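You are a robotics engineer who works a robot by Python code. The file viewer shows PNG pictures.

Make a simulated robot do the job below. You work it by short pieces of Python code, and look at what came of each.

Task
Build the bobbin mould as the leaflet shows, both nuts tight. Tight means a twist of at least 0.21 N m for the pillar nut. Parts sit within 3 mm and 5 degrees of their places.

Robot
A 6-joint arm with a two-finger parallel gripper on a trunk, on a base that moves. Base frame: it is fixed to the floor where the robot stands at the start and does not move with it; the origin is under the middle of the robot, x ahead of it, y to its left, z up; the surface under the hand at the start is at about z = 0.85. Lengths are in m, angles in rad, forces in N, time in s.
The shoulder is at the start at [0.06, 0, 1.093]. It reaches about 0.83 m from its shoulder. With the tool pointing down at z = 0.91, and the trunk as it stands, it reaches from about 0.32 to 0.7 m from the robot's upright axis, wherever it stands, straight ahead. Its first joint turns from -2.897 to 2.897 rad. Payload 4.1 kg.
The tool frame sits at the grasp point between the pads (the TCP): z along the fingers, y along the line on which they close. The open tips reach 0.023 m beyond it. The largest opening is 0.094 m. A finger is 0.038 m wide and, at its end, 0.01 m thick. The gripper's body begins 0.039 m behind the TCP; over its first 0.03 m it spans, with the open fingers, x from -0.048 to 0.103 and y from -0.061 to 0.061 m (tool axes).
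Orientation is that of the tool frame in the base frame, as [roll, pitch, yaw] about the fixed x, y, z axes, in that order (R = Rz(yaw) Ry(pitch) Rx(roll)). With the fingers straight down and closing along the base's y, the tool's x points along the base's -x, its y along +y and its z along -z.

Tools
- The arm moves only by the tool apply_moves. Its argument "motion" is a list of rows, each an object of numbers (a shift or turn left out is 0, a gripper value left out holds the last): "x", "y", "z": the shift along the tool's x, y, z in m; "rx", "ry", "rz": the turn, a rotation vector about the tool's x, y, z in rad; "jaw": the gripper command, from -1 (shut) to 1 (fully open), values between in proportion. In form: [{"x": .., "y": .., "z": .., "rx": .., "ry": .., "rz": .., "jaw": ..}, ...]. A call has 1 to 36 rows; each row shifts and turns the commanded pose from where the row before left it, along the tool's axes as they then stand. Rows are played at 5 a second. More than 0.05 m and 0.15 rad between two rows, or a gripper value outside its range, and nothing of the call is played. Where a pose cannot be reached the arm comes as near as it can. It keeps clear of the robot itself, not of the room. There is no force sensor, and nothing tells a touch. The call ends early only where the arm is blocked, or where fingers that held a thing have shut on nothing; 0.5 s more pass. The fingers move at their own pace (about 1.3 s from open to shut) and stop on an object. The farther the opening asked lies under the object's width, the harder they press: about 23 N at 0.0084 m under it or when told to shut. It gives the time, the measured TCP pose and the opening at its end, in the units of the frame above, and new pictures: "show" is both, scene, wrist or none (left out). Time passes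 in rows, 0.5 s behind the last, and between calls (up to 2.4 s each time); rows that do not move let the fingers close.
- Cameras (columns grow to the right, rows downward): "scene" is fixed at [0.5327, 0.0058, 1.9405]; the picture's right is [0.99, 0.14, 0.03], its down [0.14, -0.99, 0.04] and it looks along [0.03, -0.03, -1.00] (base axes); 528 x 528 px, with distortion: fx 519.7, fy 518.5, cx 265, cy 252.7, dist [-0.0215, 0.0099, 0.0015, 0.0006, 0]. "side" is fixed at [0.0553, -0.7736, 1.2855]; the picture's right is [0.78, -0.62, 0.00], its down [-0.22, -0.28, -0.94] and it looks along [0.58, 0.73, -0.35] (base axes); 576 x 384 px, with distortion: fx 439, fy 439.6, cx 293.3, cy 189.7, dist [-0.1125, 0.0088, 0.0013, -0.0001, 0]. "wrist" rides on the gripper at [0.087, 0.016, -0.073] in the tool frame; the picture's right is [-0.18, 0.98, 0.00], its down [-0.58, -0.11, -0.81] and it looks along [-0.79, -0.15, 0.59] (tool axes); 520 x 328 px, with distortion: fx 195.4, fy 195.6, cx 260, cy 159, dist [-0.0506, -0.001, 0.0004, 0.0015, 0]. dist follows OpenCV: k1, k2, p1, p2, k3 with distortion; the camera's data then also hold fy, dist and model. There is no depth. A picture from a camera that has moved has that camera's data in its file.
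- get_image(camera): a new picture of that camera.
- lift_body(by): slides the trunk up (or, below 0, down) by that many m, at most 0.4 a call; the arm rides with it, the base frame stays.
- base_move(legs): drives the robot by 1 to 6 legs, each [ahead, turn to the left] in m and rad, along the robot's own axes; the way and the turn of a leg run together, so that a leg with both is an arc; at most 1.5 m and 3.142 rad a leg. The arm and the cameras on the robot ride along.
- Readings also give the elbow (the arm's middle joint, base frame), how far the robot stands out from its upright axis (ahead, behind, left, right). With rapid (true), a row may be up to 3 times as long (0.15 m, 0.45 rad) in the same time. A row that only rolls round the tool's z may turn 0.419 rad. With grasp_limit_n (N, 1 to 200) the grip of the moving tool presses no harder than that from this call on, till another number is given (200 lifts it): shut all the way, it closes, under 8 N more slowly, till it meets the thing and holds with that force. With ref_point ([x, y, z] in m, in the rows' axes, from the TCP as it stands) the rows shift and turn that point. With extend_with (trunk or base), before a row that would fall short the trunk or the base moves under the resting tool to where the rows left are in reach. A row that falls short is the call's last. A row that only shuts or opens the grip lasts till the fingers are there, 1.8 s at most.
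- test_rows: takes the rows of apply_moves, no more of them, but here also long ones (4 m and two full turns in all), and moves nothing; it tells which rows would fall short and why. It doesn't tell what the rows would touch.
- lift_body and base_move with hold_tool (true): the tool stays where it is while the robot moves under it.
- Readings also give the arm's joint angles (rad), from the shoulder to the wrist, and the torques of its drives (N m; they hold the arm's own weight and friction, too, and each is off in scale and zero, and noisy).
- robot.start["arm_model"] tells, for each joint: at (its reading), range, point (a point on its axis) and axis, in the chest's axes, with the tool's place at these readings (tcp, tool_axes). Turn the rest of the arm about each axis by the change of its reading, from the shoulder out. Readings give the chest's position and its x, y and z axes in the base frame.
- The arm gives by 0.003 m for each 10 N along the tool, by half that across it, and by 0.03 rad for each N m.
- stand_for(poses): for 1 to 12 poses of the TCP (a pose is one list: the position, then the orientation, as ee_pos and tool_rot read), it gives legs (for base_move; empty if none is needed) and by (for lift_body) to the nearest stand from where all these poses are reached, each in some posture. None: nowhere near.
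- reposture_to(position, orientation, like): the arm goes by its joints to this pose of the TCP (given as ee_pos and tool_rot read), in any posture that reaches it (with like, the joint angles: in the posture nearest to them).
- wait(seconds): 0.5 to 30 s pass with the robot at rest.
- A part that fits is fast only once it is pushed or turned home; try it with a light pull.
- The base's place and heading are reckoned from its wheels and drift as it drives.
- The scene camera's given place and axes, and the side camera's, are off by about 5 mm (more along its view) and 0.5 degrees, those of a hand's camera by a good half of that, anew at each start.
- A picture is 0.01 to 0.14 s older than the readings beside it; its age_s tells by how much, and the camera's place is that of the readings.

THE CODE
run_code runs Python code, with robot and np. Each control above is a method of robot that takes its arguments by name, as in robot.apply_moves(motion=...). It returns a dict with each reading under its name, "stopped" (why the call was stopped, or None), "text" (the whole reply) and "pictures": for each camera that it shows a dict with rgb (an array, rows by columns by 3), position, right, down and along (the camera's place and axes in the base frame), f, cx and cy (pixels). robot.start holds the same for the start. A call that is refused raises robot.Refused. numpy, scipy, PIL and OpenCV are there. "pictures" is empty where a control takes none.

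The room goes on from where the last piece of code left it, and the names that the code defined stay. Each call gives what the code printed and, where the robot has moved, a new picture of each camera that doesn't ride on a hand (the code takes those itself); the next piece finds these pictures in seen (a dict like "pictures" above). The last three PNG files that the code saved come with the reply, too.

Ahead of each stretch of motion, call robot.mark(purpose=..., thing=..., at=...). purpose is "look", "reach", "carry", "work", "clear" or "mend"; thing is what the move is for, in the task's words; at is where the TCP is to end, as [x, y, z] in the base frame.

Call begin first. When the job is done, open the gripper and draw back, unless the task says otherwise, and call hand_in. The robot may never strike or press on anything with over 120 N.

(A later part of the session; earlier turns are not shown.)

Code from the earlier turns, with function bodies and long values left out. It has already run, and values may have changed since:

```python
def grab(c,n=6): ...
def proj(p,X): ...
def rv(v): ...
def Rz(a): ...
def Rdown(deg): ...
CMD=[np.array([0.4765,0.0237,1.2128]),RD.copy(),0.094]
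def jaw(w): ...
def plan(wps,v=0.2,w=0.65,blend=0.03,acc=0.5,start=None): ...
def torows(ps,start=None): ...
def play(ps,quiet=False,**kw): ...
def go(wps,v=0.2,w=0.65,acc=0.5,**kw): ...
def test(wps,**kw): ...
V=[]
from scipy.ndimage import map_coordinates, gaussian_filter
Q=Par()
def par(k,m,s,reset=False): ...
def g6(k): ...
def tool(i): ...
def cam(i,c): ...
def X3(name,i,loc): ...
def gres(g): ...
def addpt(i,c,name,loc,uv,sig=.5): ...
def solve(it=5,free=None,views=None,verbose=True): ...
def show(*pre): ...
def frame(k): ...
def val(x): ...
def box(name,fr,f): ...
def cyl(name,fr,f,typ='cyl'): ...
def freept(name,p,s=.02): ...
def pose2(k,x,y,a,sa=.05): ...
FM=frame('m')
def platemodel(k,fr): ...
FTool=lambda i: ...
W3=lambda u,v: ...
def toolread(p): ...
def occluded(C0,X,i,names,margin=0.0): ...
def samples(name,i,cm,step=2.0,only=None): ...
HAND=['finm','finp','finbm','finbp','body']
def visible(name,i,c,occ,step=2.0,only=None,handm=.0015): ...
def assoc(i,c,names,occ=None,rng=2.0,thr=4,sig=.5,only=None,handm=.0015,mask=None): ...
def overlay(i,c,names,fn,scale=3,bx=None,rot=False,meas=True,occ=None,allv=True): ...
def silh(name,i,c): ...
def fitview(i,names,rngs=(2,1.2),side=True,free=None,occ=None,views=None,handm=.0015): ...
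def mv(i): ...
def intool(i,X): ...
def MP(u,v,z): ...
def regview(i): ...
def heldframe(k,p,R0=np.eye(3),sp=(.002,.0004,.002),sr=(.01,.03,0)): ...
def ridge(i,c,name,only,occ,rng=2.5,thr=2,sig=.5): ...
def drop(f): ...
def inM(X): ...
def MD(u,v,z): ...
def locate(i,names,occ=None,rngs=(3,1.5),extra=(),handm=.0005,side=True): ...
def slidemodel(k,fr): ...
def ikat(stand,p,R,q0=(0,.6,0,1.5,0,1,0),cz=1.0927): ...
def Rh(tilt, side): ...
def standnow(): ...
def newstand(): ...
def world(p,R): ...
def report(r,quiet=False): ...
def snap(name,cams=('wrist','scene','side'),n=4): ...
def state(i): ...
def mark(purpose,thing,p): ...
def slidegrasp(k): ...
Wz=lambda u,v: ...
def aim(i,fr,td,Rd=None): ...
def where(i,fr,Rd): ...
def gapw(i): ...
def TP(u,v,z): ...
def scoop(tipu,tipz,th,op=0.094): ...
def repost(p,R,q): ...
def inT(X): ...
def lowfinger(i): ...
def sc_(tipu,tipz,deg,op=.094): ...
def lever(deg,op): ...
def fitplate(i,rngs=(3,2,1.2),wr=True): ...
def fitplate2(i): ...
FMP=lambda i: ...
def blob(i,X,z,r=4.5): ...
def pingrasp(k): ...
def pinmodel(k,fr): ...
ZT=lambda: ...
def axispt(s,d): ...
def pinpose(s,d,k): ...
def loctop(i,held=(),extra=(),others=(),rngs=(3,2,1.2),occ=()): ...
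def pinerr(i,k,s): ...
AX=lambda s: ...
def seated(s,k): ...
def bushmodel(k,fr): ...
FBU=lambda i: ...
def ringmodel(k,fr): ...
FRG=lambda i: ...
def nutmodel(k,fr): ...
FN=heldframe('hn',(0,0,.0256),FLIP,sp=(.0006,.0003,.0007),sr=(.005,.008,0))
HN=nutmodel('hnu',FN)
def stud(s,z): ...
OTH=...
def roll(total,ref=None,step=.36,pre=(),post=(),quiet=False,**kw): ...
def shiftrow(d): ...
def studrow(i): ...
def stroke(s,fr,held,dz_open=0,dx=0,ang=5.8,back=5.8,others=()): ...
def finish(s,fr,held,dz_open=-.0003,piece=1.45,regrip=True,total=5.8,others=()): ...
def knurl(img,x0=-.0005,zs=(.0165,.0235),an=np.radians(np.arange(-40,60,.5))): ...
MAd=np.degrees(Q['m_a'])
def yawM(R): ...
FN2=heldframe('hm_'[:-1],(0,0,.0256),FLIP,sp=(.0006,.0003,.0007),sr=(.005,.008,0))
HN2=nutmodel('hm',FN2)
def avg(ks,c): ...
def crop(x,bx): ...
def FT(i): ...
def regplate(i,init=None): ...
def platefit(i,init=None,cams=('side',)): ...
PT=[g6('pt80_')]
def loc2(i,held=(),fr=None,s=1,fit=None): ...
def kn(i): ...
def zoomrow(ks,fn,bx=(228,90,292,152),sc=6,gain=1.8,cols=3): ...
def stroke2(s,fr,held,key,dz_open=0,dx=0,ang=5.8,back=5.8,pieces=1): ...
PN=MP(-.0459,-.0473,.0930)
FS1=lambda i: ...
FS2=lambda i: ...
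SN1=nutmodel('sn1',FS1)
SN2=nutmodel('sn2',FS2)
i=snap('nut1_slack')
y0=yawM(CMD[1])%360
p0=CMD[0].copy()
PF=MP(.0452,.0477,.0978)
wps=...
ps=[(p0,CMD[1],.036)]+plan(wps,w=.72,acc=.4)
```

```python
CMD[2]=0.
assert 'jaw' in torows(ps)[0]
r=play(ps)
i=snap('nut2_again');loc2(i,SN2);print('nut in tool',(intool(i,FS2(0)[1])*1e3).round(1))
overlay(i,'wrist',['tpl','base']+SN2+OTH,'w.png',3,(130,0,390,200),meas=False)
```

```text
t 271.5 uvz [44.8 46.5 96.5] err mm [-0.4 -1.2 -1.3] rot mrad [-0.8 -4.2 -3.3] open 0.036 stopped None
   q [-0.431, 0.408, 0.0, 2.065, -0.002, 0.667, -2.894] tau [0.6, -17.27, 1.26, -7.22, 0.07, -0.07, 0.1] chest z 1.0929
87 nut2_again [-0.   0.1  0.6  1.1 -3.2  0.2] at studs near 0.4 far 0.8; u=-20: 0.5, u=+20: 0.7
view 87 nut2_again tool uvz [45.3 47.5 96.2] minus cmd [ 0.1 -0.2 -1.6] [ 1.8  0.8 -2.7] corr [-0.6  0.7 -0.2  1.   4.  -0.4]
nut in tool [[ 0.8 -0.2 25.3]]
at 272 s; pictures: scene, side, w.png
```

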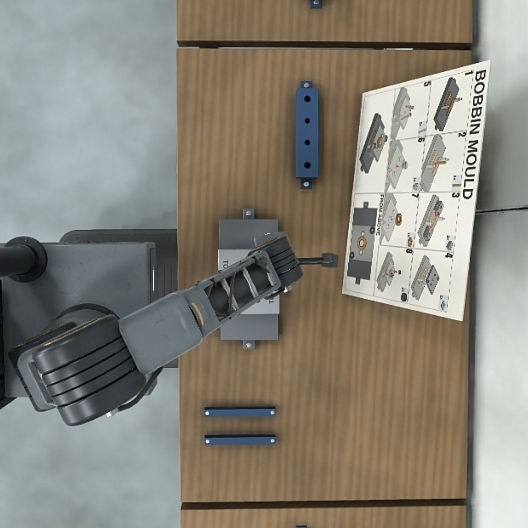

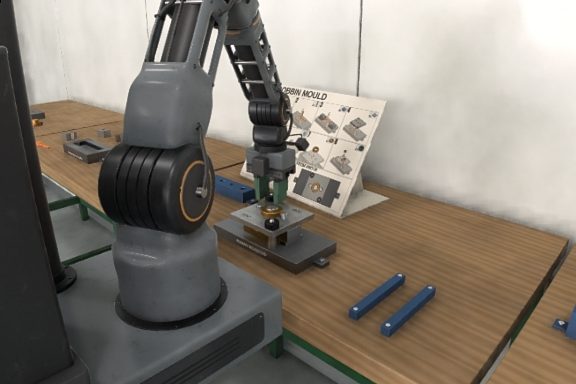

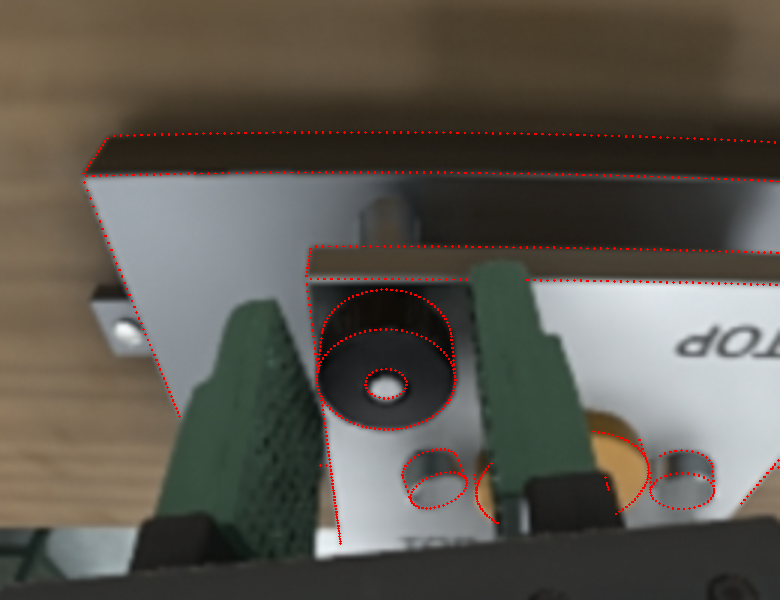

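```python
mark('work','second nut',stud(1,ZT()+.0255))
r=roll(5.8,pre=[{'x':.0006,'y':-.0002,'jaw':jaw(.032)},{'jaw':-1.},shiftrow(np.array([0,0,-.0006]))],step=.39)
i=snap('nut_t');e=loc2(i,HN2,FN2,1,'hm_');kn(i);ks=[i]
if abs(r['joint torques'][6]-.05)<.11 and not r['stopped']:
    i,e,r=stroke2(1,FN2,HN2,'hm_',dz_open=-.0005);ks.append(i)
zoomrow([87]+ks,'z.png')
```

```text
t 276.6 uvz [45.  47.2 95. ] err mm [-0.8 -0.8 -2.2] rot mrad [1.2 1.  1.5] open 0.0267 stopped None
   q [-0.429, 0.414, 0.0, 2.059, 0.005, 0.668, 2.894] tau [0.52, -20.65, 1.19, -9.35, 0.11, 0.0, 0.01] chest z 1.0929
88 nut_t [-0.   0.1  0.6  1.1 -4.1  0.1] at studs near 0.4 far 0.9; u=-20: 0.5, u=+20: 0.7
view 88 nut_t tool uvz [46.2 47.8 95.3] minus cmd [ 0.5 -0.2 -1.9] [4.3 2.  0.9] corr [ 0.8 -0.7 -0.1  1.4  0.1 -2.6]
held [ 0.9  0.  24.8 -0.3 -2.7  0. ]
nut du,dv,gap [0.81 0.53 3.61] tilt [ 3.9 -2.4]
knurl 43 30.6 -102.0
t 286.7 uvz [45.6 47.8 95.3] err mm [-0.2 -0.2 -0.8] rot mrad [2.  1.6 1.5] open 0.0273 stopped None
   q [-0.429, 0.415, 0.0, 2.059, 0.002, 0.667, 2.899] tau [2.03, -20.4, 1.25, -8.54, -0.11, 0.06, -0.02] chest z 1.0929
89 nut_t [-0.   0.1  0.6  1.1 -4.3  0. ] at studs near 0.4 far 0.9; u=-20: 0.5, u=+20: 0.7
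view 89 nut_t tool uvz [46.5 48.2 94.6] minus cmd [ 0.7  0.2 -1.5] [ 2.6  0.7 -1.1] corr [ 1.  -0.4  0.5  1.5  0.3  1.2]
held [ 0.2 -0.1 25.1 -1.1 -0.9  0. ]
nut du,dv,gap [0.47 0.54 2.58] tilt [ 0.7 -1.1]
knurl 43 23.7 140.0
at 287 s; pictures: scene, side, z.png
```

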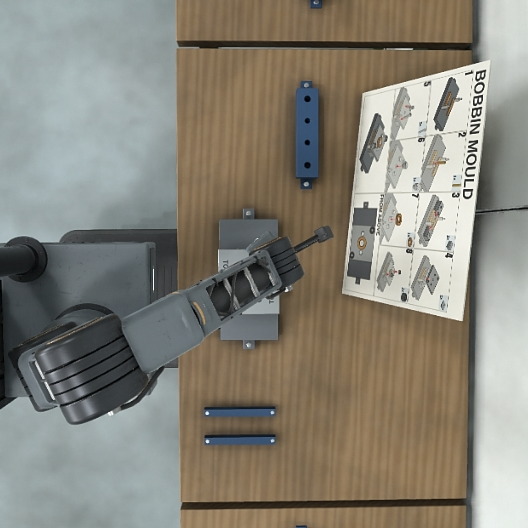

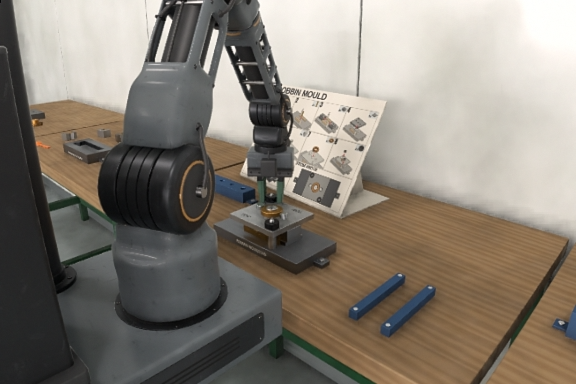

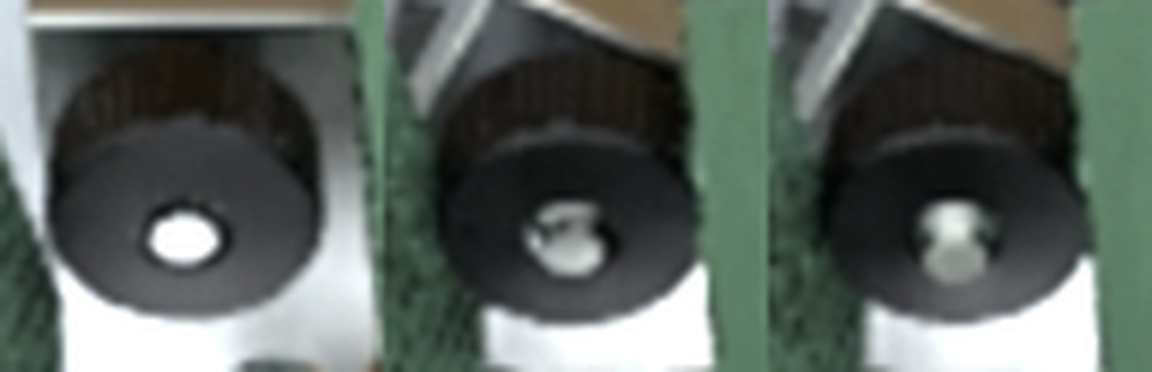

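```python
i,e,r=stroke2(1,FN2,HN2,'hm_',dz_open=-.0006);ks.append(i)
zoomrow(ks,'z.png')
```

```text
t 296.4 uvz [45.4 46.9 93.8] err mm [-0.3 -1.1 -1.1] rot mrad [ 1.6  3.8 -1.5] open 0.0267 stopped None
   q [-0.429, 0.421, 0.0, 2.058, 0.002, 0.667, 2.901] tau [1.0, -17.22, 1.16, -7.15, 0.19, -0.11, 0.08] chest z 1.093
90 nut_t [-0.   0.1  0.6  0.8 -3.9  0.1] at studs near 0.4 far 0.8; u=-20: 0.5, u=+20: 0.7
view 90 nut_t tool uvz [46.4 48.1 93.6] minus cmd [ 0.6  0.1 -1.3] [ 2.4  2.7 -2.3] corr [0.4 0.3 0.4 1.7 0.1 0.6]
held [ 0.   0.  25.5 -0.2  1.2  0. ]
nut du,dv,gap [0.27 0.26 1.12] tilt [ 1.6 -3. ]
knurl 43 33.5 16.0
at 296 s; pictures: scene, side, z.png
```

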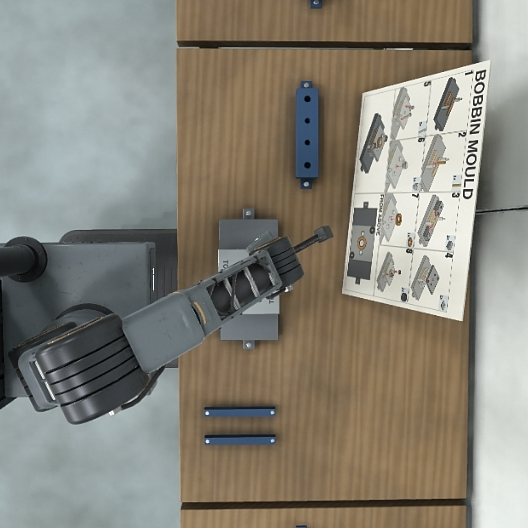

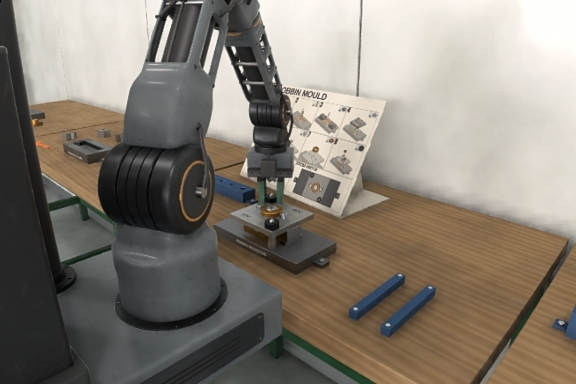

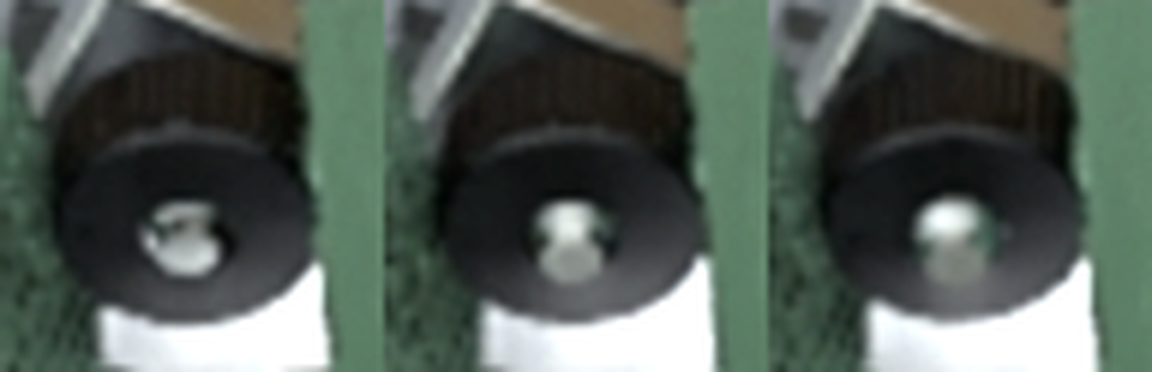

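```python
roll(-5.0,pre=[{'jaw':jaw(.036)},shiftrow(np.array([0,0,-.0002]))],step=.41,quiet=True)
r=roll(1.8,pre=[{'jaw':-1.},shiftrow(np.array([0,0,-.0004]))],step=.37)
i=snap('nut2_f');platefit(i,PT[0]);PT[0]=g6(f'pt{i}_');kn(i)
def tstep(a=.357):
    r=roll(a,step=.37)
    i=snap('nut_f');platefit(i,PT[0]);PT[0]=g6(f'pt{i}_');kn(i);return i,r
if r['joint torques'][6]<.3: i,r=tstep()
```

```text
t 302.9 uvz [46.1 47.  94.4] err mm [ 0.4 -1.   0.1] rot mrad [-0.4 -0.4  8.7] open 0.027 stopped None
   q [-0.431, 0.417, 0.0, 2.063, -0.003, 0.661, -0.304] tau [1.05, -17.48, 1.32, -7.08, 0.36, -0.03, 0.17] chest z 1.0929
91 nut2_f [-0.   0.1  0.6  1.1 -0.6  0.1] at studs near 0.5 far 0.7; u=-20: 0.6, u=+20: 0.6
knurl 29 9.0 63.0
t 303.6 uvz [46.  47.3 94.4] err mm [ 0.2 -0.8  0.1] rot mrad [-0.2 -1.1  4.7] open 0.0269 stopped None
   q [-0.431, 0.417, 0.0, 2.061, -0.003, 0.663, 0.059] tau [0.65, -16.56, 1.17, -7.43, 0.3, -0.01, 0.19] chest z 1.0929
92 nut_f [-0.   0.1  0.6  0.1  0.   0. ] at studs near 0.6 far 0.6; u=-20: 0.6, u=+20: 0.6
knurl 44 18.3 -146.0
at 304 s; pictures: scene, side
```

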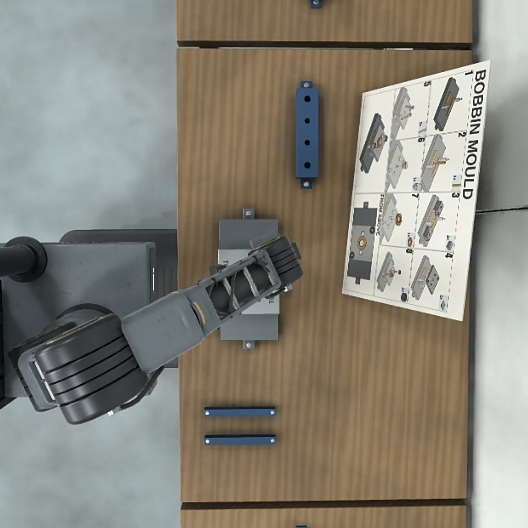

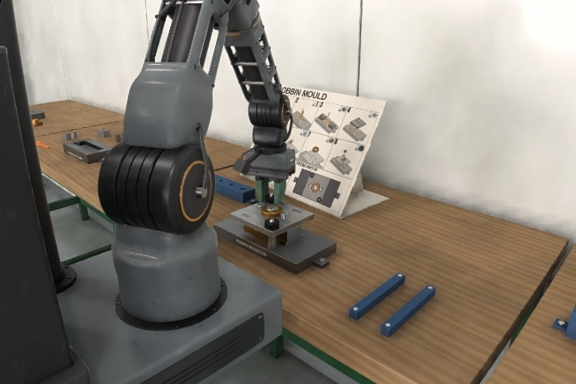

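```python
i,r=tstep()
i,r=tstep()
zoomrow([91,92,93,94],'z.png',cols=2,sc=8,gain=3)
```

```text
t 304.3 uvz [46.  47.6 94.3] err mm [ 0.3 -0.5  0. ] rot mrad [-1.6  2.   4.7] open 0.027 stopped None
   q [-0.429, 0.419, 0.0, 2.059, 0.0, 0.665, 0.412] tau [2.23, -16.63, 1.16, -8.07, 0.03, -0.03, 0.21] chest z 1.0929
93 nut_f [-0.   0.1  0.6  0.8  0.7  0.1] at studs near 0.6 far 0.6; u=-20: 0.6, u=+20: 0.6
knurl 39 8.8 39.0
t 305.0 uvz [45.1 48.1 94.6] err mm [-0.7  0.1  0.3] rot mrad [1.2 1.7 2.5] open 0.0275 stopped None
   q [-0.429, 0.419, 0.0, 2.058, 0.005, 0.665, 0.764] tau [1.94, -16.78, 1.31, -7.02, 0.08, 0.07, 0.26] chest z 1.0929
94 nut_f [-0.   0.   0.6  0.1  0.5  0.1] at studs near 0.6 far 0.6; u=-20: 0.6, u=+20: 0.6
knurl 45 43.6 -133.0
at 305 s; pictures: scene, side, z.png
```

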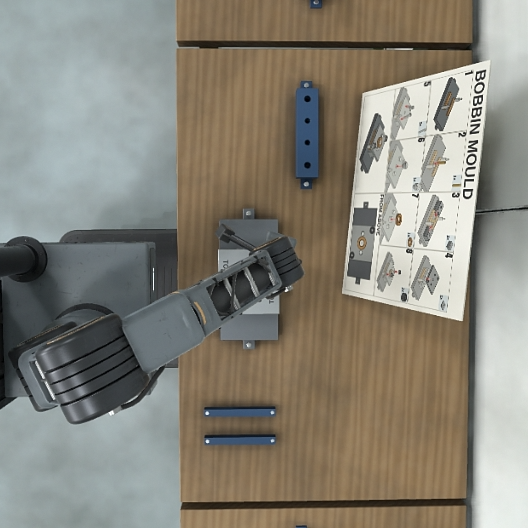

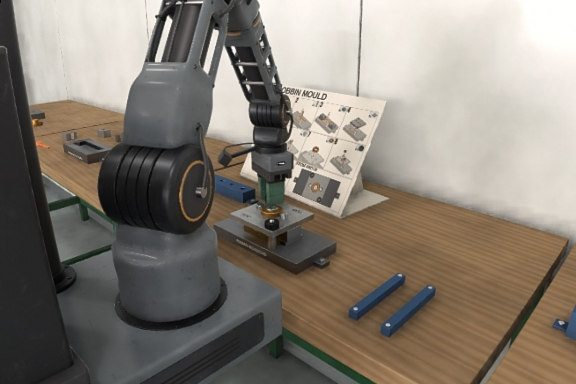

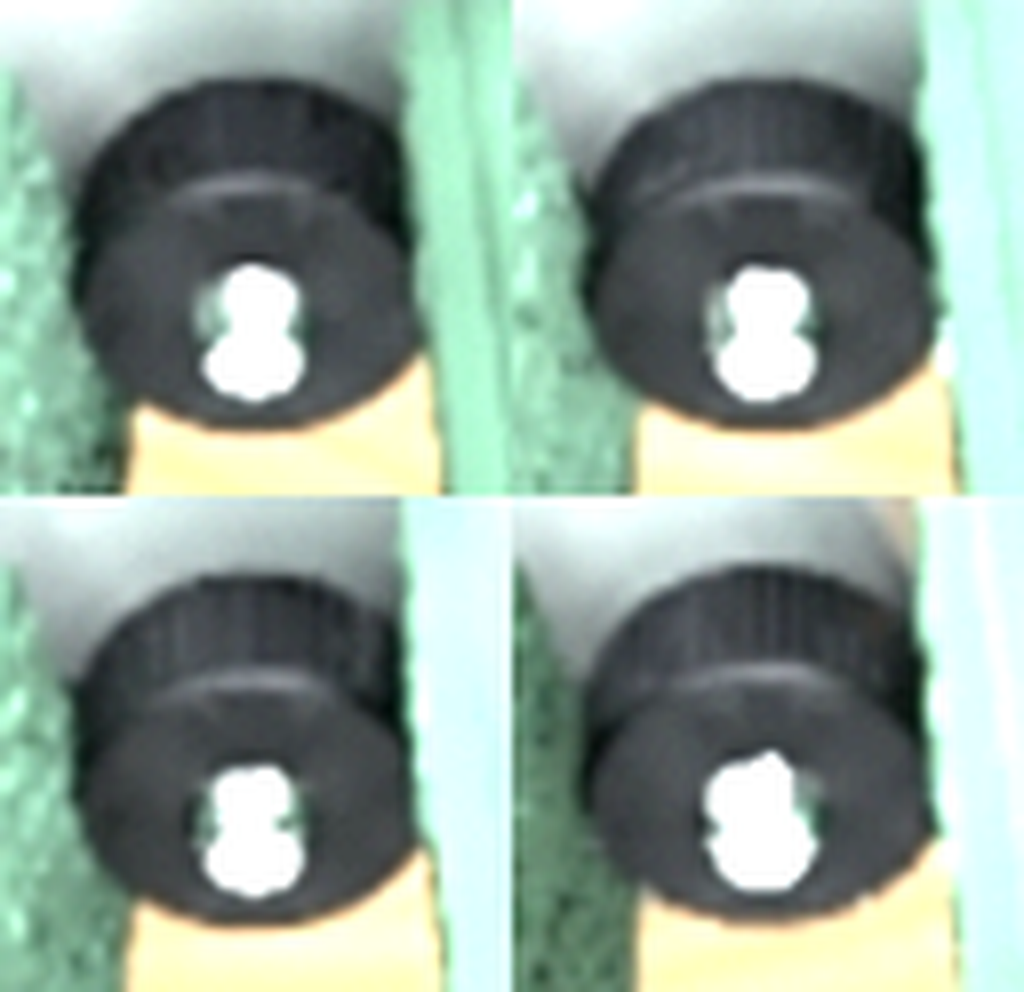

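```python
free=[V[k]['r']['joint torques'][6] for k in range(len(V)) if 'r' in V[k] and k<70 and 'joint torques' in V[k]['r']]
ts=[V[k]['r']['t'] for k in range(len(V)) if 'r' in V[k] and k<70 and 'joint torques' in V[k]['r']]
u=np.array(list(dict(zip(ts,free)).values()));print(len(u),np.median(u),u.mean().round(3),u.std().round(3))
g=robot.get_image(camera='wrist');print([k for k in g],g['text'][:300])
for k in range(5):
    r=robot.wait(seconds=.5);print(r['t'],r['joint torques'],r['joint angles'][6],r['tool_rot'])
```

```text
70 0.05 0.047 0.043
['stopped', 'text', 'taken', 'pictures'] taken
305.5 [1.67, -16.91, 1.16, -6.8, -0.08, 0.08, 0.25] 0.766 [3.141, -0.002, 2.951]
306.0 [1.86, -16.83, 1.21, -6.93, -0.02, 0.11, 0.19] 0.766 [3.141, -0.002, 2.951]
306.5 [1.68, -16.94, 1.15, -6.71, 0.06, 0.13, 0.0] 0.766 [3.141, -0.002, 2.948]
307.0 [1.64, -16.91, 1.2, -6.81, -0.19, 0.17, 0.13] 0.768 [3.141, -0.002, 2.948]
307.5 [1.65, -16.92, 1.34, -6.62, -0.06, 0.16, -0.03] 0.766 [3.141, -0.002, 2.948]
at 308 s; pictures: scene, side
```

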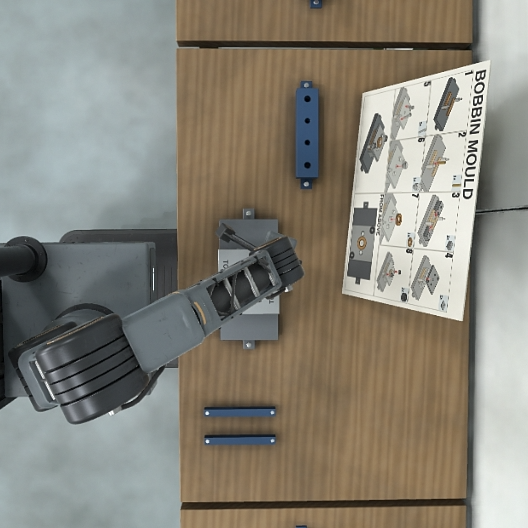

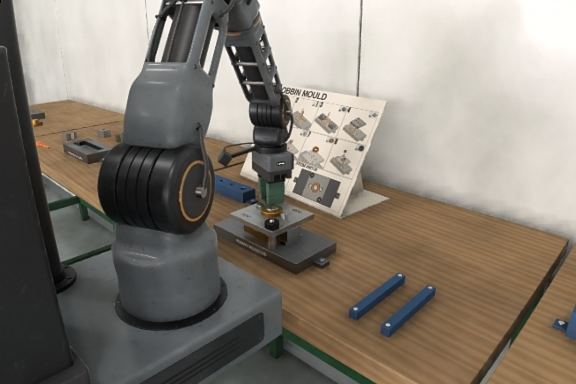

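```python
i0=snap('nut2_rest');e=loc2(i0,HN2,FN2,1,'hm_')
r=go([(CMD[0]+[0,0,.008],None,None,.015)],acc=.2)
i=snap('nut2_pull');e=loc2(i,HN2,FN2,1,'hm_')
zoomrow([i0,i],'z.png',cols=2,sc=8,gain=2,bx=(228,85,292,152))
```

```text
95 nut2_rest [-0.   0.   0.6  0.6  0.7  0.1] at studs near 0.6 far 0.6; u=-20: 0.6, u=+20: 0.6
view 95 nut2_rest tool uvz [45.  48.4 93.9] minus cmd [-0.8  0.4 -0.4] [1.1 0.5 1.9] corr [-0.4  1.  -0.3  0.1  0.3  2.6]
held [-0.5 -0.2 25.9 -0.9 -2.8  0. ]
nut du,dv,gap [-0.67  0.14  1.12] tilt [-2.4 -1.1]
t 308.6 uvz [45.2 48.8 94.4] err mm [-0.6  0.8 -7.9] rot mrad [ 0.4  3.  -2.5] open 0.0275 stopped None
   q [-0.429, 0.412, 0.0, 2.061, 0.005, 0.67, 0.768] tau [1.31, -23.56, 1.17, -8.88, -0.16, 0.79, 0.09] chest z 1.0929
96 nut2_pull [-0.   0.   0.6  0.6  0.9  0. ] at studs near 0.6 far 0.6; u=-20: 0.6, u=+20: 0.6
view 96 nut2_pull tool uvz [45.  48.3 95.9] minus cmd [-0.7  0.3 -6.4] [ 1.6  3.6 -0.7] corr [-0.1  0.6 -0.7  1.3  0.3 -0.7]
held [-0.4 -0.2 27.1 -1.5  0.7  0. ]
nut du,dv,gap [-0.81  0.1   1.81] tilt [ 3.8 -3.3]
at 309 s; pictures: scene, side, z.png
```

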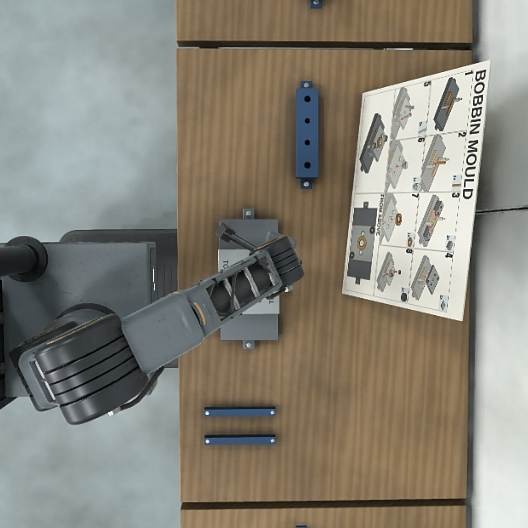

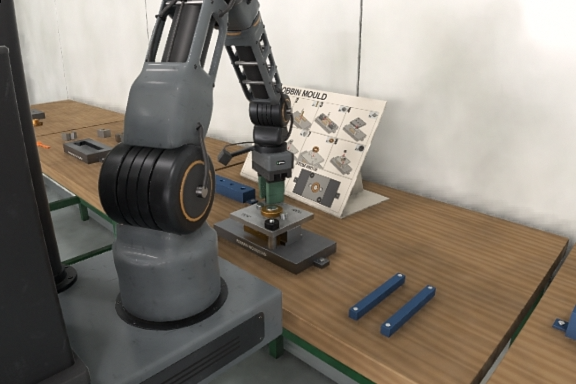

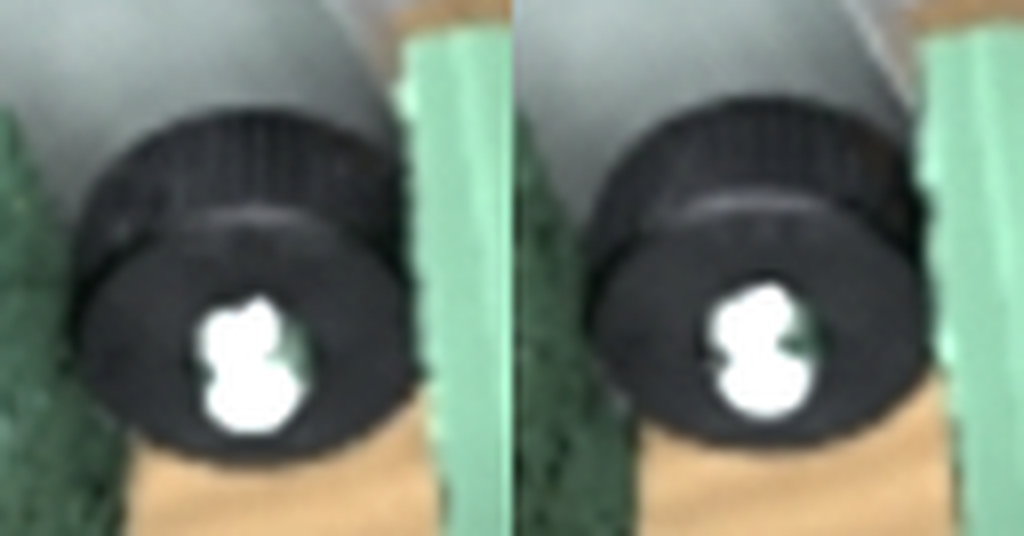

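```python
am=robot.start['arm_model'];print(am)
rows=[];seen_t=set()
for k in range(len(V)):
    r_=V[k].get('r')
    if not r_ or 'joint torques' not in r_ or r_['t'] in seen_t: continue
    seen_t.add(r_['t']);rows.append((k,V[k]['name'],np.array(r_['joint angles']),np.array(r_['joint torques']),(tool(k)[0]-V[k]['cmd'][0])[2]*1e3))
print(len(rows))
```

```text
{'at': [-0.05655, 0.13771, 0.0, 1.56207, -0.00017, 1.44164, 0.05672], 'range': [[-2.86234, 2.86234], [-1.46608, 2.05949], [0.0, 0.0], [0.03491, 2.56563], [-2.86234, 2.86234], [-2.00713, 2.00713], [-3.00197, 3.00197]], 'point': [[0.06, -0.0001, -0.1608], [0.06, -0.0001, 0.0001], [0.0728, 0.0007, 0.0928], [0.1386, 0.0044, 0.3043], [0.25, 0.0107, 0.3264], [0.4768, 0.0235, 0.2969], [0.4768, 0.0235, 0.2269]], 'axis': [[0.0, 0.0001, -1.0], [-0.0565, 0.9984, 0.0001], [0.0, 0.0, 0.0], [-0.0565, 0.9984, 0.0001], [0.9901, 0.056, -0.1287], [-0.0565, 0.9984, 0.0], [0.0001, 0.0, -1.0]], 'slides': [False, False, False, False, False, False, False], 'tcp': [0.4768, 0.0235, 0.1199], 'tool_axes': [[-1.0, 0.0003, -0.0001], [0.0003, 1.0, 0.0], [0.0001, 0.0, -1.0]]}
95
at 309 s; pictures: none, as the robot has not moved
```

```python
def fk(q):
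    pts=np.array(am['point']+[am['tcp']],float);ax=np.array(am['axis'],float)
    for j in range(7):
        if np.linalg.norm(ax[j])<.5: continue
        R=rv(ax[j]*(q[j]-am['at'][j]));pts[j+1:]=(pts[j+1:]-pts[j])@R.T+pts[j];ax[j+1:]=ax[j+1:]@R.T
    return pts,ax
def Jv(q,dz=-.02):
    pts,ax=fk(q);return np.cross(ax,pts[7]+[0,0,dz]-pts[:7])
def feat(q): return [1,np.sin(q[1]),np.cos(q[1]),np.sin(q[1]+q[3]),np.cos(q[1]+q[3])]
A=np.array([feat(x[2]) for x in rows]);T=np.array([x[3] for x in rows])
fr_=np.array([any(s in x[1] for s in('hover','_at','_pre','stand','after','start','low','again','rel')) and 'plate_hover' not in x[1] and 'plate_low' not in x[1] for x in rows])
c2=np.linalg.lstsq(A[fr_],T[fr_,1],rcond=None)[0];c4=np.linalg.lstsq(A[fr_][:,[0,3,4]],T[fr_,3],rcond=None)[0]
print(c2,c4)
for x,a,f in zip(rows,A,fr_):
    J=Jv(x[2]);r2=x[3][1]-a@c2;r4=x[3][3]-a[[0,3,4]]@c4
    print(x[0],x[1].ljust(12),'F' if f else ' ','res j1 %5.2f j2 %5.2f j4 %5.2f j6 %5.2f  dz %5.1f  Fz(j2) %5.1f Fz(j4) %5.1f'%(x[3][0],r2,r4,x[3][5],x[4],r2/J[1,2],r4/J[3,2]))
print(Jv(rows[-1][2]).round(3))
```

```text
08  dz  -0.7  Fz(j2)   1.1 Fz(j4)  -1.0
13 stand1       F res j1  0.63 j2 -0.42 j4  0.24 j6 -0.02  dz  -1.1  Fz(j2)   1.2 Fz(j4)  -0.9
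14 sa_pre       F res j1  0.62 j2 -0.88 j4 -0.04 j6 -0.07  dz   1.6  Fz(j2)   1.6 Fz(j4)   0.1
15 sa_pre2      F res j1  0.62 j2  0.08 j4 -0.75 j6  0.01  dz   0.1  Fz(j2)  -0.2 Fz(j4)   2.9
16 sa_grip        res j1  0.64 j2  0.10 j4 -0.32 j6  0.16  dz   0.4  Fz(j2)  -0.2 Fz(j4)   1.2
17 sa_hover     F res j1  0.62 j2 -2.06 j4 -0.82 j6 -0.04  dz  -0.6  Fz(j2)   6.6 Fz(j4)   4.5
18 sa_in1         res j1  0.39 j2 -0.77 j4  0.74 j6  0.22  dz   0.9  Fz(j2)   2.5 Fz(j4)  -4.1
19 sa_in2         res j1  0.31 j2 -0.35 j4 -0.25 j6  0.11  dz   0.3  Fz(j2)   1.1 Fz(j4)   1.3
20 sb_pre       F res j1  0.43 j2 -0.43 j4 -0.04 j6 -0.08  dz   0.9  Fz(j2)   0.8 Fz(j4)   0.1
21 sb_grip        res j1  0.50 j2 -0.33 j4 -1.02 j6  0.20  dz   1.3  Fz(j2)   0.6 Fz(j4)   3.5
22 sb_hover     F res j1  1.14 j2 -2.46 j4 -1.18 j6 -0.07  dz   0.5  Fz(j2)   6.6 Fz(j4)   5.6
23 sb_in1         res j1  1.12 j2  0.70 j4  0.02 j6 -0.15  dz   1.2  Fz(j2)  -2.0 Fz(j4)  -0.1
24 sb_in2         res j1  0.82 j2 -0.88 j4 -0.61 j6  0.11  dz   0.8  Fz(j2)   2.5 Fz(j4)   3.2
25 sb_in3         res j1  0.74 j2 -1.70 j4 -0.24 j6 -0.11  dz   0.9  Fz(j2)   4.9 Fz(j4)   1.2
26 after_slides F res j1  0.60 j2  0.41 j4 -0.75 j6  0.01  dz   1.0  Fz(j2)  -1.2 Fz(j4)   2.8
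27 stand2       F res j1  0.91 j2  0.37 j4 -0.61 j6  0.04  dz  -1.5  Fz(j2)  -1.1 Fz(j4)   2.2
28 plate_pre    F res j1  0.48 j2  0.09 j4  0.17 j6 -0.85  dz   0.2  Fz(j2)  -0.2 Fz(j4)  -0.8
29 plate_low      res j1  0.53 j2  0.31 j4  1.10 j6 -0.81  dz  -0.2  Fz(j2)  -0.7 Fz(j4)  -6.6
30 plate_in1      res j1  0.67 j2  0.40 j4  0.72 j6 -0.87  dz  -0.8  Fz(j2)  -0.9 Fz(j4)  -3.8
31 plate_in2      res j1  0.98 j2 -0.14 j4  0.32 j6 -0.87  dz  -0.8  Fz(j2)   0.3 Fz(j4)  -1.5
32 plate_grip     res j1  1.18 j2 -4.60 j4 -0.56 j6 -1.58  dz  -1.8  Fz(j2)   9.4 Fz(j4)   2.4
33 plate_hover    res j1  0.32 j2 -9.40 j4 -5.12 j6 -3.16  dz  -3.1  Fz(j2)  19.5 Fz(j4)  22.3
34 plate_low      res j1  0.38 j2 -9.56 j4 -4.41 j6 -3.17  dz  -1.6  Fz(j2)  19.8 Fz(j4)  20.2
35 plate_in       res j1  0.40 j2 -10.07 j4 -3.99 j6 -3.09  dz  -0.1  Fz(j2)  20.9 Fz(j4)  18.9
36 plate_down     res j1  0.63 j2 -2.65 j4 -1.66 j6 -1.51  dz   1.0  Fz(j2)   5.5 Fz(j4)   8.0
37 after_plate  F res j1  0.68 j2  0.18 j4 -0.03 j6 -0.88  dz  -0.0  Fz(j2)  -0.4 Fz(j4)   0.2
38 stand3       F res j1  0.70 j2 -0.36 j4 -0.41 j6 -0.12  dz  -1.6  Fz(j2)   0.6 Fz(j4)   1.2
39 ap2_at       F res j1  0.72 j2 -0.82 j4 -0.45 j6 -0.23  dz   0.0  Fz(j2)   1.4 Fz(j4)   1.4
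40 ap2_grip       res j1  0.74 j2 -0.87 j4 -0.39 j6 -0.14  dz  -0.1  Fz(j2)   1.5 Fz(j4)   1.2
41 ap2_hover    F res j1  0.93 j2 -0.08 j4 -0.15 j6 -0.04  dz   1.2  Fz(j2)   0.2 Fz(j4)   0.6
42 ap2_low      F res j1  0.44 j2 -0.19 j4  0.00 j6 -0.08  dz   1.5  Fz(j2)   0.6 Fz(j4)  -0.0
43 ap2_in1        res j1  0.63 j2  0.77 j4  0.13 j6  0.02  dz   0.6  Fz(j2)  -2.2 Fz(j4)  -0.5
44 ap2_in2        res j1  0.99 j2  4.15 j4  2.16 j6 -0.09  dz   3.8  Fz(j2) -11.9 Fz(j4)  -9.9
45 ap2_in3        res j1 -0.29 j2  7.11 j4  4.67 j6 -0.10  dz   6.1  Fz(j2) -20.4 Fz(j4) -21.5
46 ap2_pull       res j1  0.72 j2 -0.34 j4  1.98 j6  0.37  dz  -0.2  Fz(j2)   1.0 Fz(j4)  -9.0
47 ap2_rel      F res j1  0.67 j2  0.39 j4  0.03 j6 -0.09  dz   1.4  Fz(j2)  -1.1 Fz(j4)  -0.2
48 ap1_at       F res j1  0.66 j2 -0.54 j4 -1.04 j6 -0.11  dz  -0.7  Fz(j2)   0.9 Fz(j4)   3.1
49 ap1_hover    F res j1  0.83 j2  0.01 j4  0.02 j6 -0.03  dz   0.8  Fz(j2)  -0.0 Fz(j4)  -0.1
50 ap1_in1        res j1  0.63 j2  0.47 j4 -1.22 j6 -0.24  dz  -0.2  Fz(j2)  -1.4 Fz(j4)   5.2
51 ap1_in2        res j1  1.45 j2  4.54 j4  1.35 j6 -0.40  dz   5.2  Fz(j2) -13.9 Fz(j4)  -6.4
52 bush_at      F res j1  0.73 j2 -1.09 j4 -0.07 j6 -0.05  dz  -1.0  Fz(j2)   2.0 Fz(j4)   0.2
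53 bush_grip      res j1  0.77 j2 -0.22 j4 -0.19 j6  0.00  dz  -0.6  Fz(j2)   0.4 Fz(j4)   0.7
54 bush_hover   F res j1  0.44 j2  0.58 j4  0.14 j6 -0.06  dz   0.6  Fz(j2)  -1.7 Fz(j4)  -0.6
55 bush_in1       res j1 -0.26 j2  0.27 j4 -0.85 j6 -0.21  dz   1.1  Fz(j2)  -0.8 Fz(j4)   3.9
56 bush_in2       res j1  0.95 j2  7.64 j4  4.90 j6 -0.39  dz   7.1  Fz(j2) -22.8 Fz(j4) -22.9
57 bush_pull      res j1  0.51 j2 -0.56 j4  0.01 j6 -0.12  dz  -0.2  Fz(j2)   1.7 Fz(j4)  -0.1
58 ring_pre     F res j1  0.77 j2  0.72 j4 -0.39 j6  0.01  dz  -0.7  Fz(j2)  -1.1 Fz(j4)   1.2
59 ring_grip      res j1  0.66 j2  0.44 j4 -0.28 j6  0.00  dz   1.3  Fz(j2)  -0.7 Fz(j4)   0.9
60 ring_hover   F res j1  0.71 j2 -0.14 j4 -0.64 j6 -0.05  dz   0.9  Fz(j2)   0.4 Fz(j4)   2.8
61 ring_in1       res j1  0.53 j2  0.01 j4 -0.59 j6 -0.07  dz  -0.1  Fz(j2)  -0.0 Fz(j4)   2.7
62 ring_in2       res j1  0.57 j2  6.27 j4  3.49 j6 -0.34  dz   5.7  Fz(j2) -18.6 Fz(j4) -16.4
63 nut1_pre     F res j1  0.58 j2  0.01 j4 -0.08 j6 -0.07  dz   0.1  Fz(j2)  -0.0 Fz(j4)   0.3
64 nut1_grip      res j1  0.87 j2 -0.36 j4 -0.27 j6 -0.01  dz  -0.1  Fz(j2)   0.8 Fz(j4)   1.2
65 nut1_hover   F res j1  0.47 j2  0.59 j4 -0.57 j6 -0.08  dz  -0.4  Fz(j2)  -2.1 Fz(j4)   2.6
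66 nut1_on        res j1  0.42 j2 -0.34 j4 -0.04 j6 -0.10  dz   0.6  Fz(j2)   1.2 Fz(j4)   0.2
67 nut1_on        res j1  1.03 j2 -0.16 j4 -1.30 j6 -0.42  dz  -0.4  Fz(j2)   0.6 Fz(j4)   6.3
68 nut1_on        res j1  0.58 j2 -0.18 j4 -2.67 j6 -0.53  dz  -0.8  Fz(j2)   0.7 Fz(j4)  13.3
69 nut1_on        res j1  0.84 j2  3.49 j4  0.26 j6 -0.70  dz   2.7  Fz(j2) -12.6 Fz(j4)  -1.3
70 nut1_t         res j1  0.53 j2  1.69 j4  2.56 j6 -0.06  dz   1.2  Fz(j2)  -6.1 Fz(j4) -12.8
71 nut1_t         res j1  0.52 j2  0.55 j4  0.21 j6 -0.15  dz   1.1  Fz(j2)  -2.0 Fz(j4)  -1.0
72 nut_t          res j1  0.10 j2 -0.07 j4 -0.78 j6 -0.02  dz  -1.1  Fz(j2)   0.3 Fz(j4)   3.9
73 nut_t          res j1  0.53 j2 -0.39 j4  1.10 j6  0.26  dz  -1.1  Fz(j2)   1.4 Fz(j4)  -5.6
74 nut_t          res j1 -0.04 j2 -0.72 j4 -0.99 j6 -0.09  dz  -1.3  Fz(j2)   2.6 Fz(j4)   5.1
75 nut_f          res j1  0.52 j2  0.25 j4  0.14 j6 -0.08  dz  -1.6  Fz(j2)  -0.9 Fz(j4)  -0.7
76 before_nut2    res j1  0.84 j2 -2.50 j4 -1.64 j6  0.17  dz  -1.9  Fz(j2)   9.0 Fz(j4)   8.4
77 nut2_pre     F res j1  0.52 j2 -0.09 j4 -0.44 j6  0.06  dz  -0.4  Fz(j2)   0.2 Fz(j4)   1.8
78 nut2_grip      res j1  0.77 j2 -0.19 j4  0.06 j6  0.02  dz  -0.2  Fz(j2)   0.4 Fz(j4)  -0.2
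79 nut2_hover   F res j1  0.36 j2 -0.99 j4 -0.38 j6  0.01  dz  -0.7  Fz(j2)   2.5 Fz(j4)   1.5
80 nut2_on        res j1  1.46 j2  2.70 j4  3.80 j6  0.29  dz   1.5  Fz(j2)  -6.8 Fz(j4) -15.8
82 nut2_t         res j1  0.71 j2  1.55 j4  4.18 j6  0.58  dz   1.1  Fz(j2)  -3.9 Fz(j4) -17.4
83 nut_t          res j1 -0.46 j2  0.38 j4  0.16 j6  0.16  dz  -0.1  Fz(j2)  -1.0 Fz(j4)  -0.7
84 nut2_back      res j1  1.89 j2 -0.07 j4  2.24 j6  0.46  dz   0.4  Fz(j2)   0.2 Fz(j4)  -9.4
85 nut1_again   F res j1  0.77 j2 -0.00 j4  0.83 j6  0.04  dz  -2.1  Fz(j2)   0.0 Fz(j4)  -4.3
86 nut1_slack     res j1  0.23 j2  0.41 j4 -0.24 j6 -0.06  dz   0.2  Fz(j2)  -1.5 Fz(j4)   1.2
87 nut2_again   F res j1  0.60 j2 -0.46 j4  0.26 j6 -0.07  dz  -1.6  Fz(j2)   1.2 Fz(j4)  -1.1
88 nut_t          res j1  0.52 j2 -3.75 j4 -1.87 j6  0.00  dz  -1.9  Fz(j2)   9.5 Fz(j4)   7.9
89 nut_t          res j1  2.03 j2 -3.49 j4 -1.06 j6  0.06  dz  -1.5  Fz(j2)   8.8 Fz(j4)   4.5
90 nut_t          res j1  1.00 j2 -0.25 j4  0.30 j6 -0.11  dz  -1.3  Fz(j2)   0.6 Fz(j4)  -1.3
91 nut2_f         res j1  1.05 j2 -0.57 j4  0.36 j6 -0.03  dz   0.1  Fz(j2)   1.5 Fz(j4)  -1.5
92 nut_f          res j1  0.65 j2  0.36 j4  0.02 j6 -0.01  dz  -1.3  Fz(j2)  -0.9 Fz(j4)  -0.1
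93 nut_f          res j1  2.23 j2  0.32 j4 -0.62 j6 -0.03  dz  -0.2  Fz(j2)  -0.8 Fz(j4)   2.6
94 nut_f          res j1  1.94 j2  0.17 j4  0.44 j6  0.07  dz  -0.7  Fz(j2)  -0.4 Fz(j4)  -1.9
96 nut2_pull      res j1  1.31 j2 -6.69 j4 -1.40 j6  0.79  dz  -6.4  Fz(j2)  16.9 Fz(j4)   5.9
[[ 0.165 -0.359 -0.   ]
 [-0.152 -0.07  -0.395]
 [-0.     0.     0.   ]
 [-0.399 -0.183 -0.237]
 [-0.05   0.111  0.   ]
 [-0.179 -0.081  0.   ]
 [-0.    -0.     0.   ]]
at 309 s; pictures: none, as the robot has not moved
```

```python
y0=yawM(CMD[1]);print(y0)
p0=CMD[0].copy();PN=MP(-.0455,-.0475,.0942)
wps=[(p0+[0,0,.023],None,.036,.07),(PN+[0,0,.030],None,.036,.16),(PN,None,.036,.05)]
mark('reach','first nut',PN)
ps=[(p0,CMD[1],.036)]+plan(wps,acc=.4,start=[p0,CMD[1],.036])
assert 'jaw' in torows(ps)[0]
r=play(ps)
i=snap('nut1_last');loc2(i,SN1);print('nut in tool',(intool(i,FS1(0)[1])*1e3).round(1));kn(i)
overlay(i,'wrist',['tpl','base']+SN1+OTH,'w.png',3,(130,0,390,200),meas=False)
```

```text
-19.33280659252524
t 312.1 uvz [-46.6 -47.   94. ] err mm [-1.1  0.5 -0.2] rot mrad [ 1.7 -5.9  0.5] open 0.036 stopped None
   q [-0.257, 0.143, 0.0, 2.491, 0.0, 0.503, 0.6] tau [0.43, -10.55, 1.22, -6.57, 0.17, -0.08, 0.09] chest z 1.0936
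97 nut1_last [ 0.   0.   0.6 -0.6  0.5 -0. ] at studs near 0.6 far 0.5; u=-20: 0.6, u=+20: 0.6
view 97 nut1_last tool uvz [-46.7 -47.2  93.2] minus cmd [-1.2  0.3 -1. ] [-1.4 -8.  -0.2] corr [ 0.4 -0.2 -0.4 -3.8 -2.9  1. ]
nut in tool [[-0.6 -0.5 26.2]]
knurl 47 14.5 30.0
at 312 s; pictures: scene, side, w.png
```

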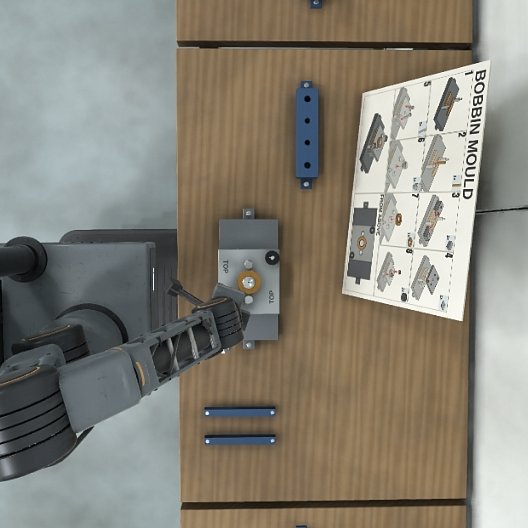

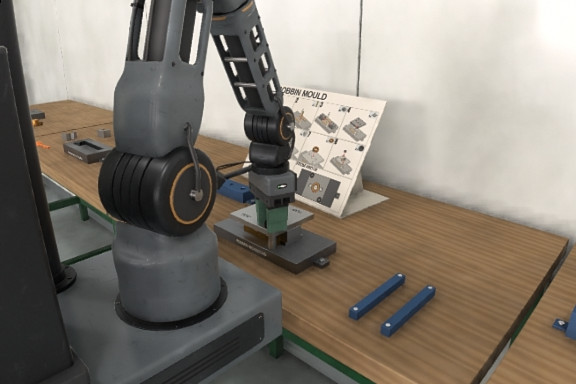

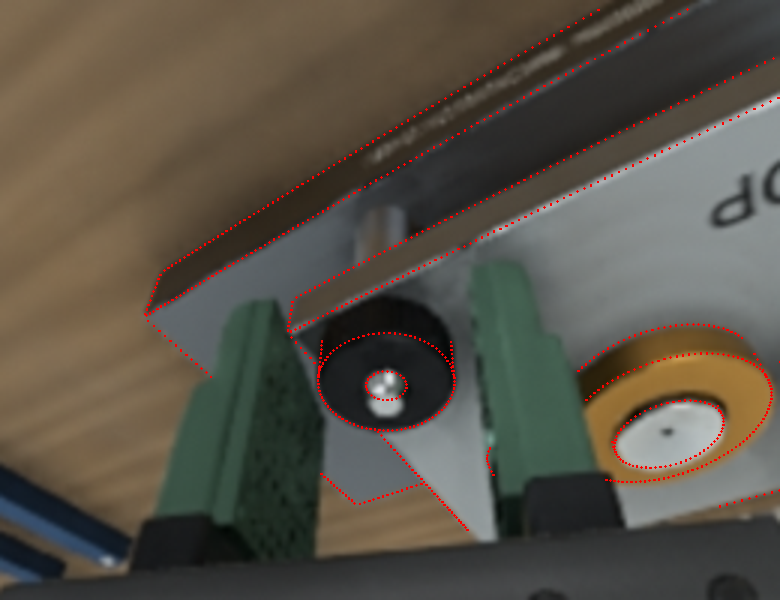

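```python
def turnrows(an,pre=()):
    rows=list(pre)+[{'rz':float(a)} for a in an]
    r=robot.apply_moves(motion=rows);p,R=CMD[0],CMD[1]
    for row in rows:
        p=p+R@[row.get(k,0) for k in 'xyz'];R=R@rv([0,0,row.get('rz',0)])
        if 'jaw' in row: CMD[2]=(row['jaw']+1)*.047
    CMD[0],CMD[1]=p,R;report(r)
    i=snap('nut_f');platefit(i,PT[0]);PT[0]=g6(f'pt{i}_');kn(i);return i,r
mark('work','first nut',PN)
i,r=turnrows([.08,.15,.15,.15,.12,.08,.05,.03,.02],pre=[{'x':-.0004,'y':-.0004,'z':.0004,'jaw':jaw(.032)},{'jaw':-1.}])
i,r=turnrows([.025,.025,.0214])
```

```text
t 315.2 uvz [-46.4 -48.5  93.1] err mm [-1.1 -0.5 -0.7] rot mrad [-0.3 -1.9  6.5] open 0.0267 stopped None
   q [-0.255, 0.148, 0.0, 2.487, -0.002, 0.508, 1.421] tau [0.9, -11.36, 1.37, -6.43, 0.33, -0.03, 0.22] chest z 1.0936
98 nut_f [ 0.   0.   0.6 -1.4  1.9  0.2] at studs near 0.7 far 0.4; u=-20: 0.6, u=+20: 0.5
knurl 46 35.5 10.0
t 316.0 uvz [-46.4 -48.5  93.1] err mm [-1.1 -0.5 -0.7] rot mrad [0.8 0.7 4.9] open 0.0267 stopped None
   q [-0.253, 0.147, 0.0, 2.487, 0.0, 0.506, 1.491] tau [1.45, -11.72, 1.32, -5.73, 0.25, 0.05, 0.23] chest z 1.0936
99 nut_f [-0.   0.   0.6 -1.   1.5  0.1] at studs near 0.7 far 0.5; u=-20: 0.6, u=+20: 0.6
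knurl 42 26.5 -168.0
at 316 s; pictures: scene, side
```

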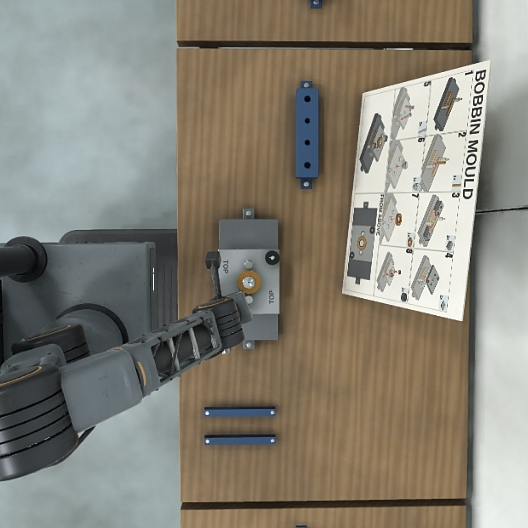

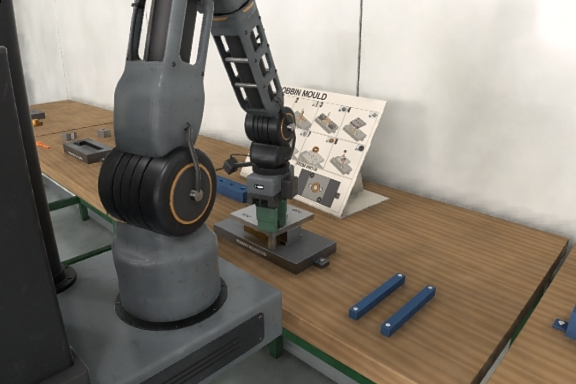

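```python
i,r=turnrows([.4])
seq=[(r['t'],r['joint torques'],r['tool_rot'][2],V[i]['wrist']['rgb'].astype(float))]
for k in range(4):
    r=robot.wait(seconds=.5);seq.append((r['t'],r['joint torques'],r['tool_rot'][2],grab('wrist',4)['rgb'].astype(float)))
import cv2
from scipy.optimize import least_squares
def handmotion(i,a,b):
    # motion of the hand between two wrist pictures, from the plate's top face and the table
    t,R=tool(i);cm=cam(i,'wrist')
    uu,vv=np.meshgrid(np.arange(-.064,.064,.0006),np.arange(-.068,.068,.0006));X=np.array([MP(0,0,ZT()+.002)])+np.c_[uu.ravel(),vv.ravel(),0*uu.ravel()]@FM(0)[0].T
    uv=proj(cm,X);Y=(X-cm['position'])@cm['M'].T
    ok=(Y[:,2]>.02)&(np.hypot(Y[:,0],Y[:,1])<1.8*Y[:,2])&(uv[:,0]>4)&(uv[:,0]<515)&(uv[:,1]>4)&(uv[:,1]<165)&~occluded(cm['position'],X,i,HAND,.003)&(np.linalg.norm((X-t)[:,:2],axis=1)>.03)
    X=X[ok];ga,gb=[gaussian_filter(x.mean(2),.8)-gaussian_filter(x.mean(2),4) for x in(a,b)]
    def smp(g,X): uv=proj(cm,X);return map_coordinates(g,[uv[:,1],uv[:,0]],order=3)
    s0=smp(ga,X)
    f=lambda p:np.r_[smp(gb,t+(X-t-p[:3]*1e-3)@Rz(p[3]*1e-3))*(1+p[4])-s0]
    s=least_squares(f,np.zeros(5),loss='soft_l1',diff_step=None,x_scale=1.,method='trf');return s.x[:4]
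for t_,tq,yw,im in seq: print(t_,tq,yw,handmotion(i,seq[0][3],im).round(2))
```

```text
t 316.6 uvz [-46.6 -48.7  93.1] err mm [-1.3 -0.7 -0.7] rot mrad [-1.1 -1.5 -0.1] open 0.0269 stopped None
   q [-0.253, 0.147, 0.0, 2.489, 0.0, 0.506, 1.894] tau [0.47, -10.51, 1.25, -6.82, 0.32, -0.02, 0.11] chest z 1.0937
100 nut_f [-0.   0.   0.6 -1.5  1.4  0. ] at studs near 0.7 far 0.4; u=-20: 0.6, u=+20: 0.5
knurl 42 55.2 -155.0
316.6 [0.47, -10.51, 1.25, -6.82, 0.32, -0.02, 0.11] 1.649 [0. 0. 0. 0.]
317.1 [0.6, -11.95, 1.31, -6.15, 0.26, -0.31, -0.07] 1.647 [-0.06  0.11  0.09 -2.47]
317.6 [0.61, -11.35, 1.11, -6.29, 0.05, -0.23, 0.11] 1.647 [-0.04  0.09  0.09 -2.75]
318.1 [0.68, -10.94, 1.2, -6.8, 0.09, 0.09, 0.12] 1.647 [-0.04  0.09  0.12 -3.1 ]
318.6 [0.45, -11.61, 1.0, -6.63, 0.29, -0.11, -0.12] 1.647 [-0.04  0.1   0.14 -3.4 ]
at 319 s; pictures: scene, side
```

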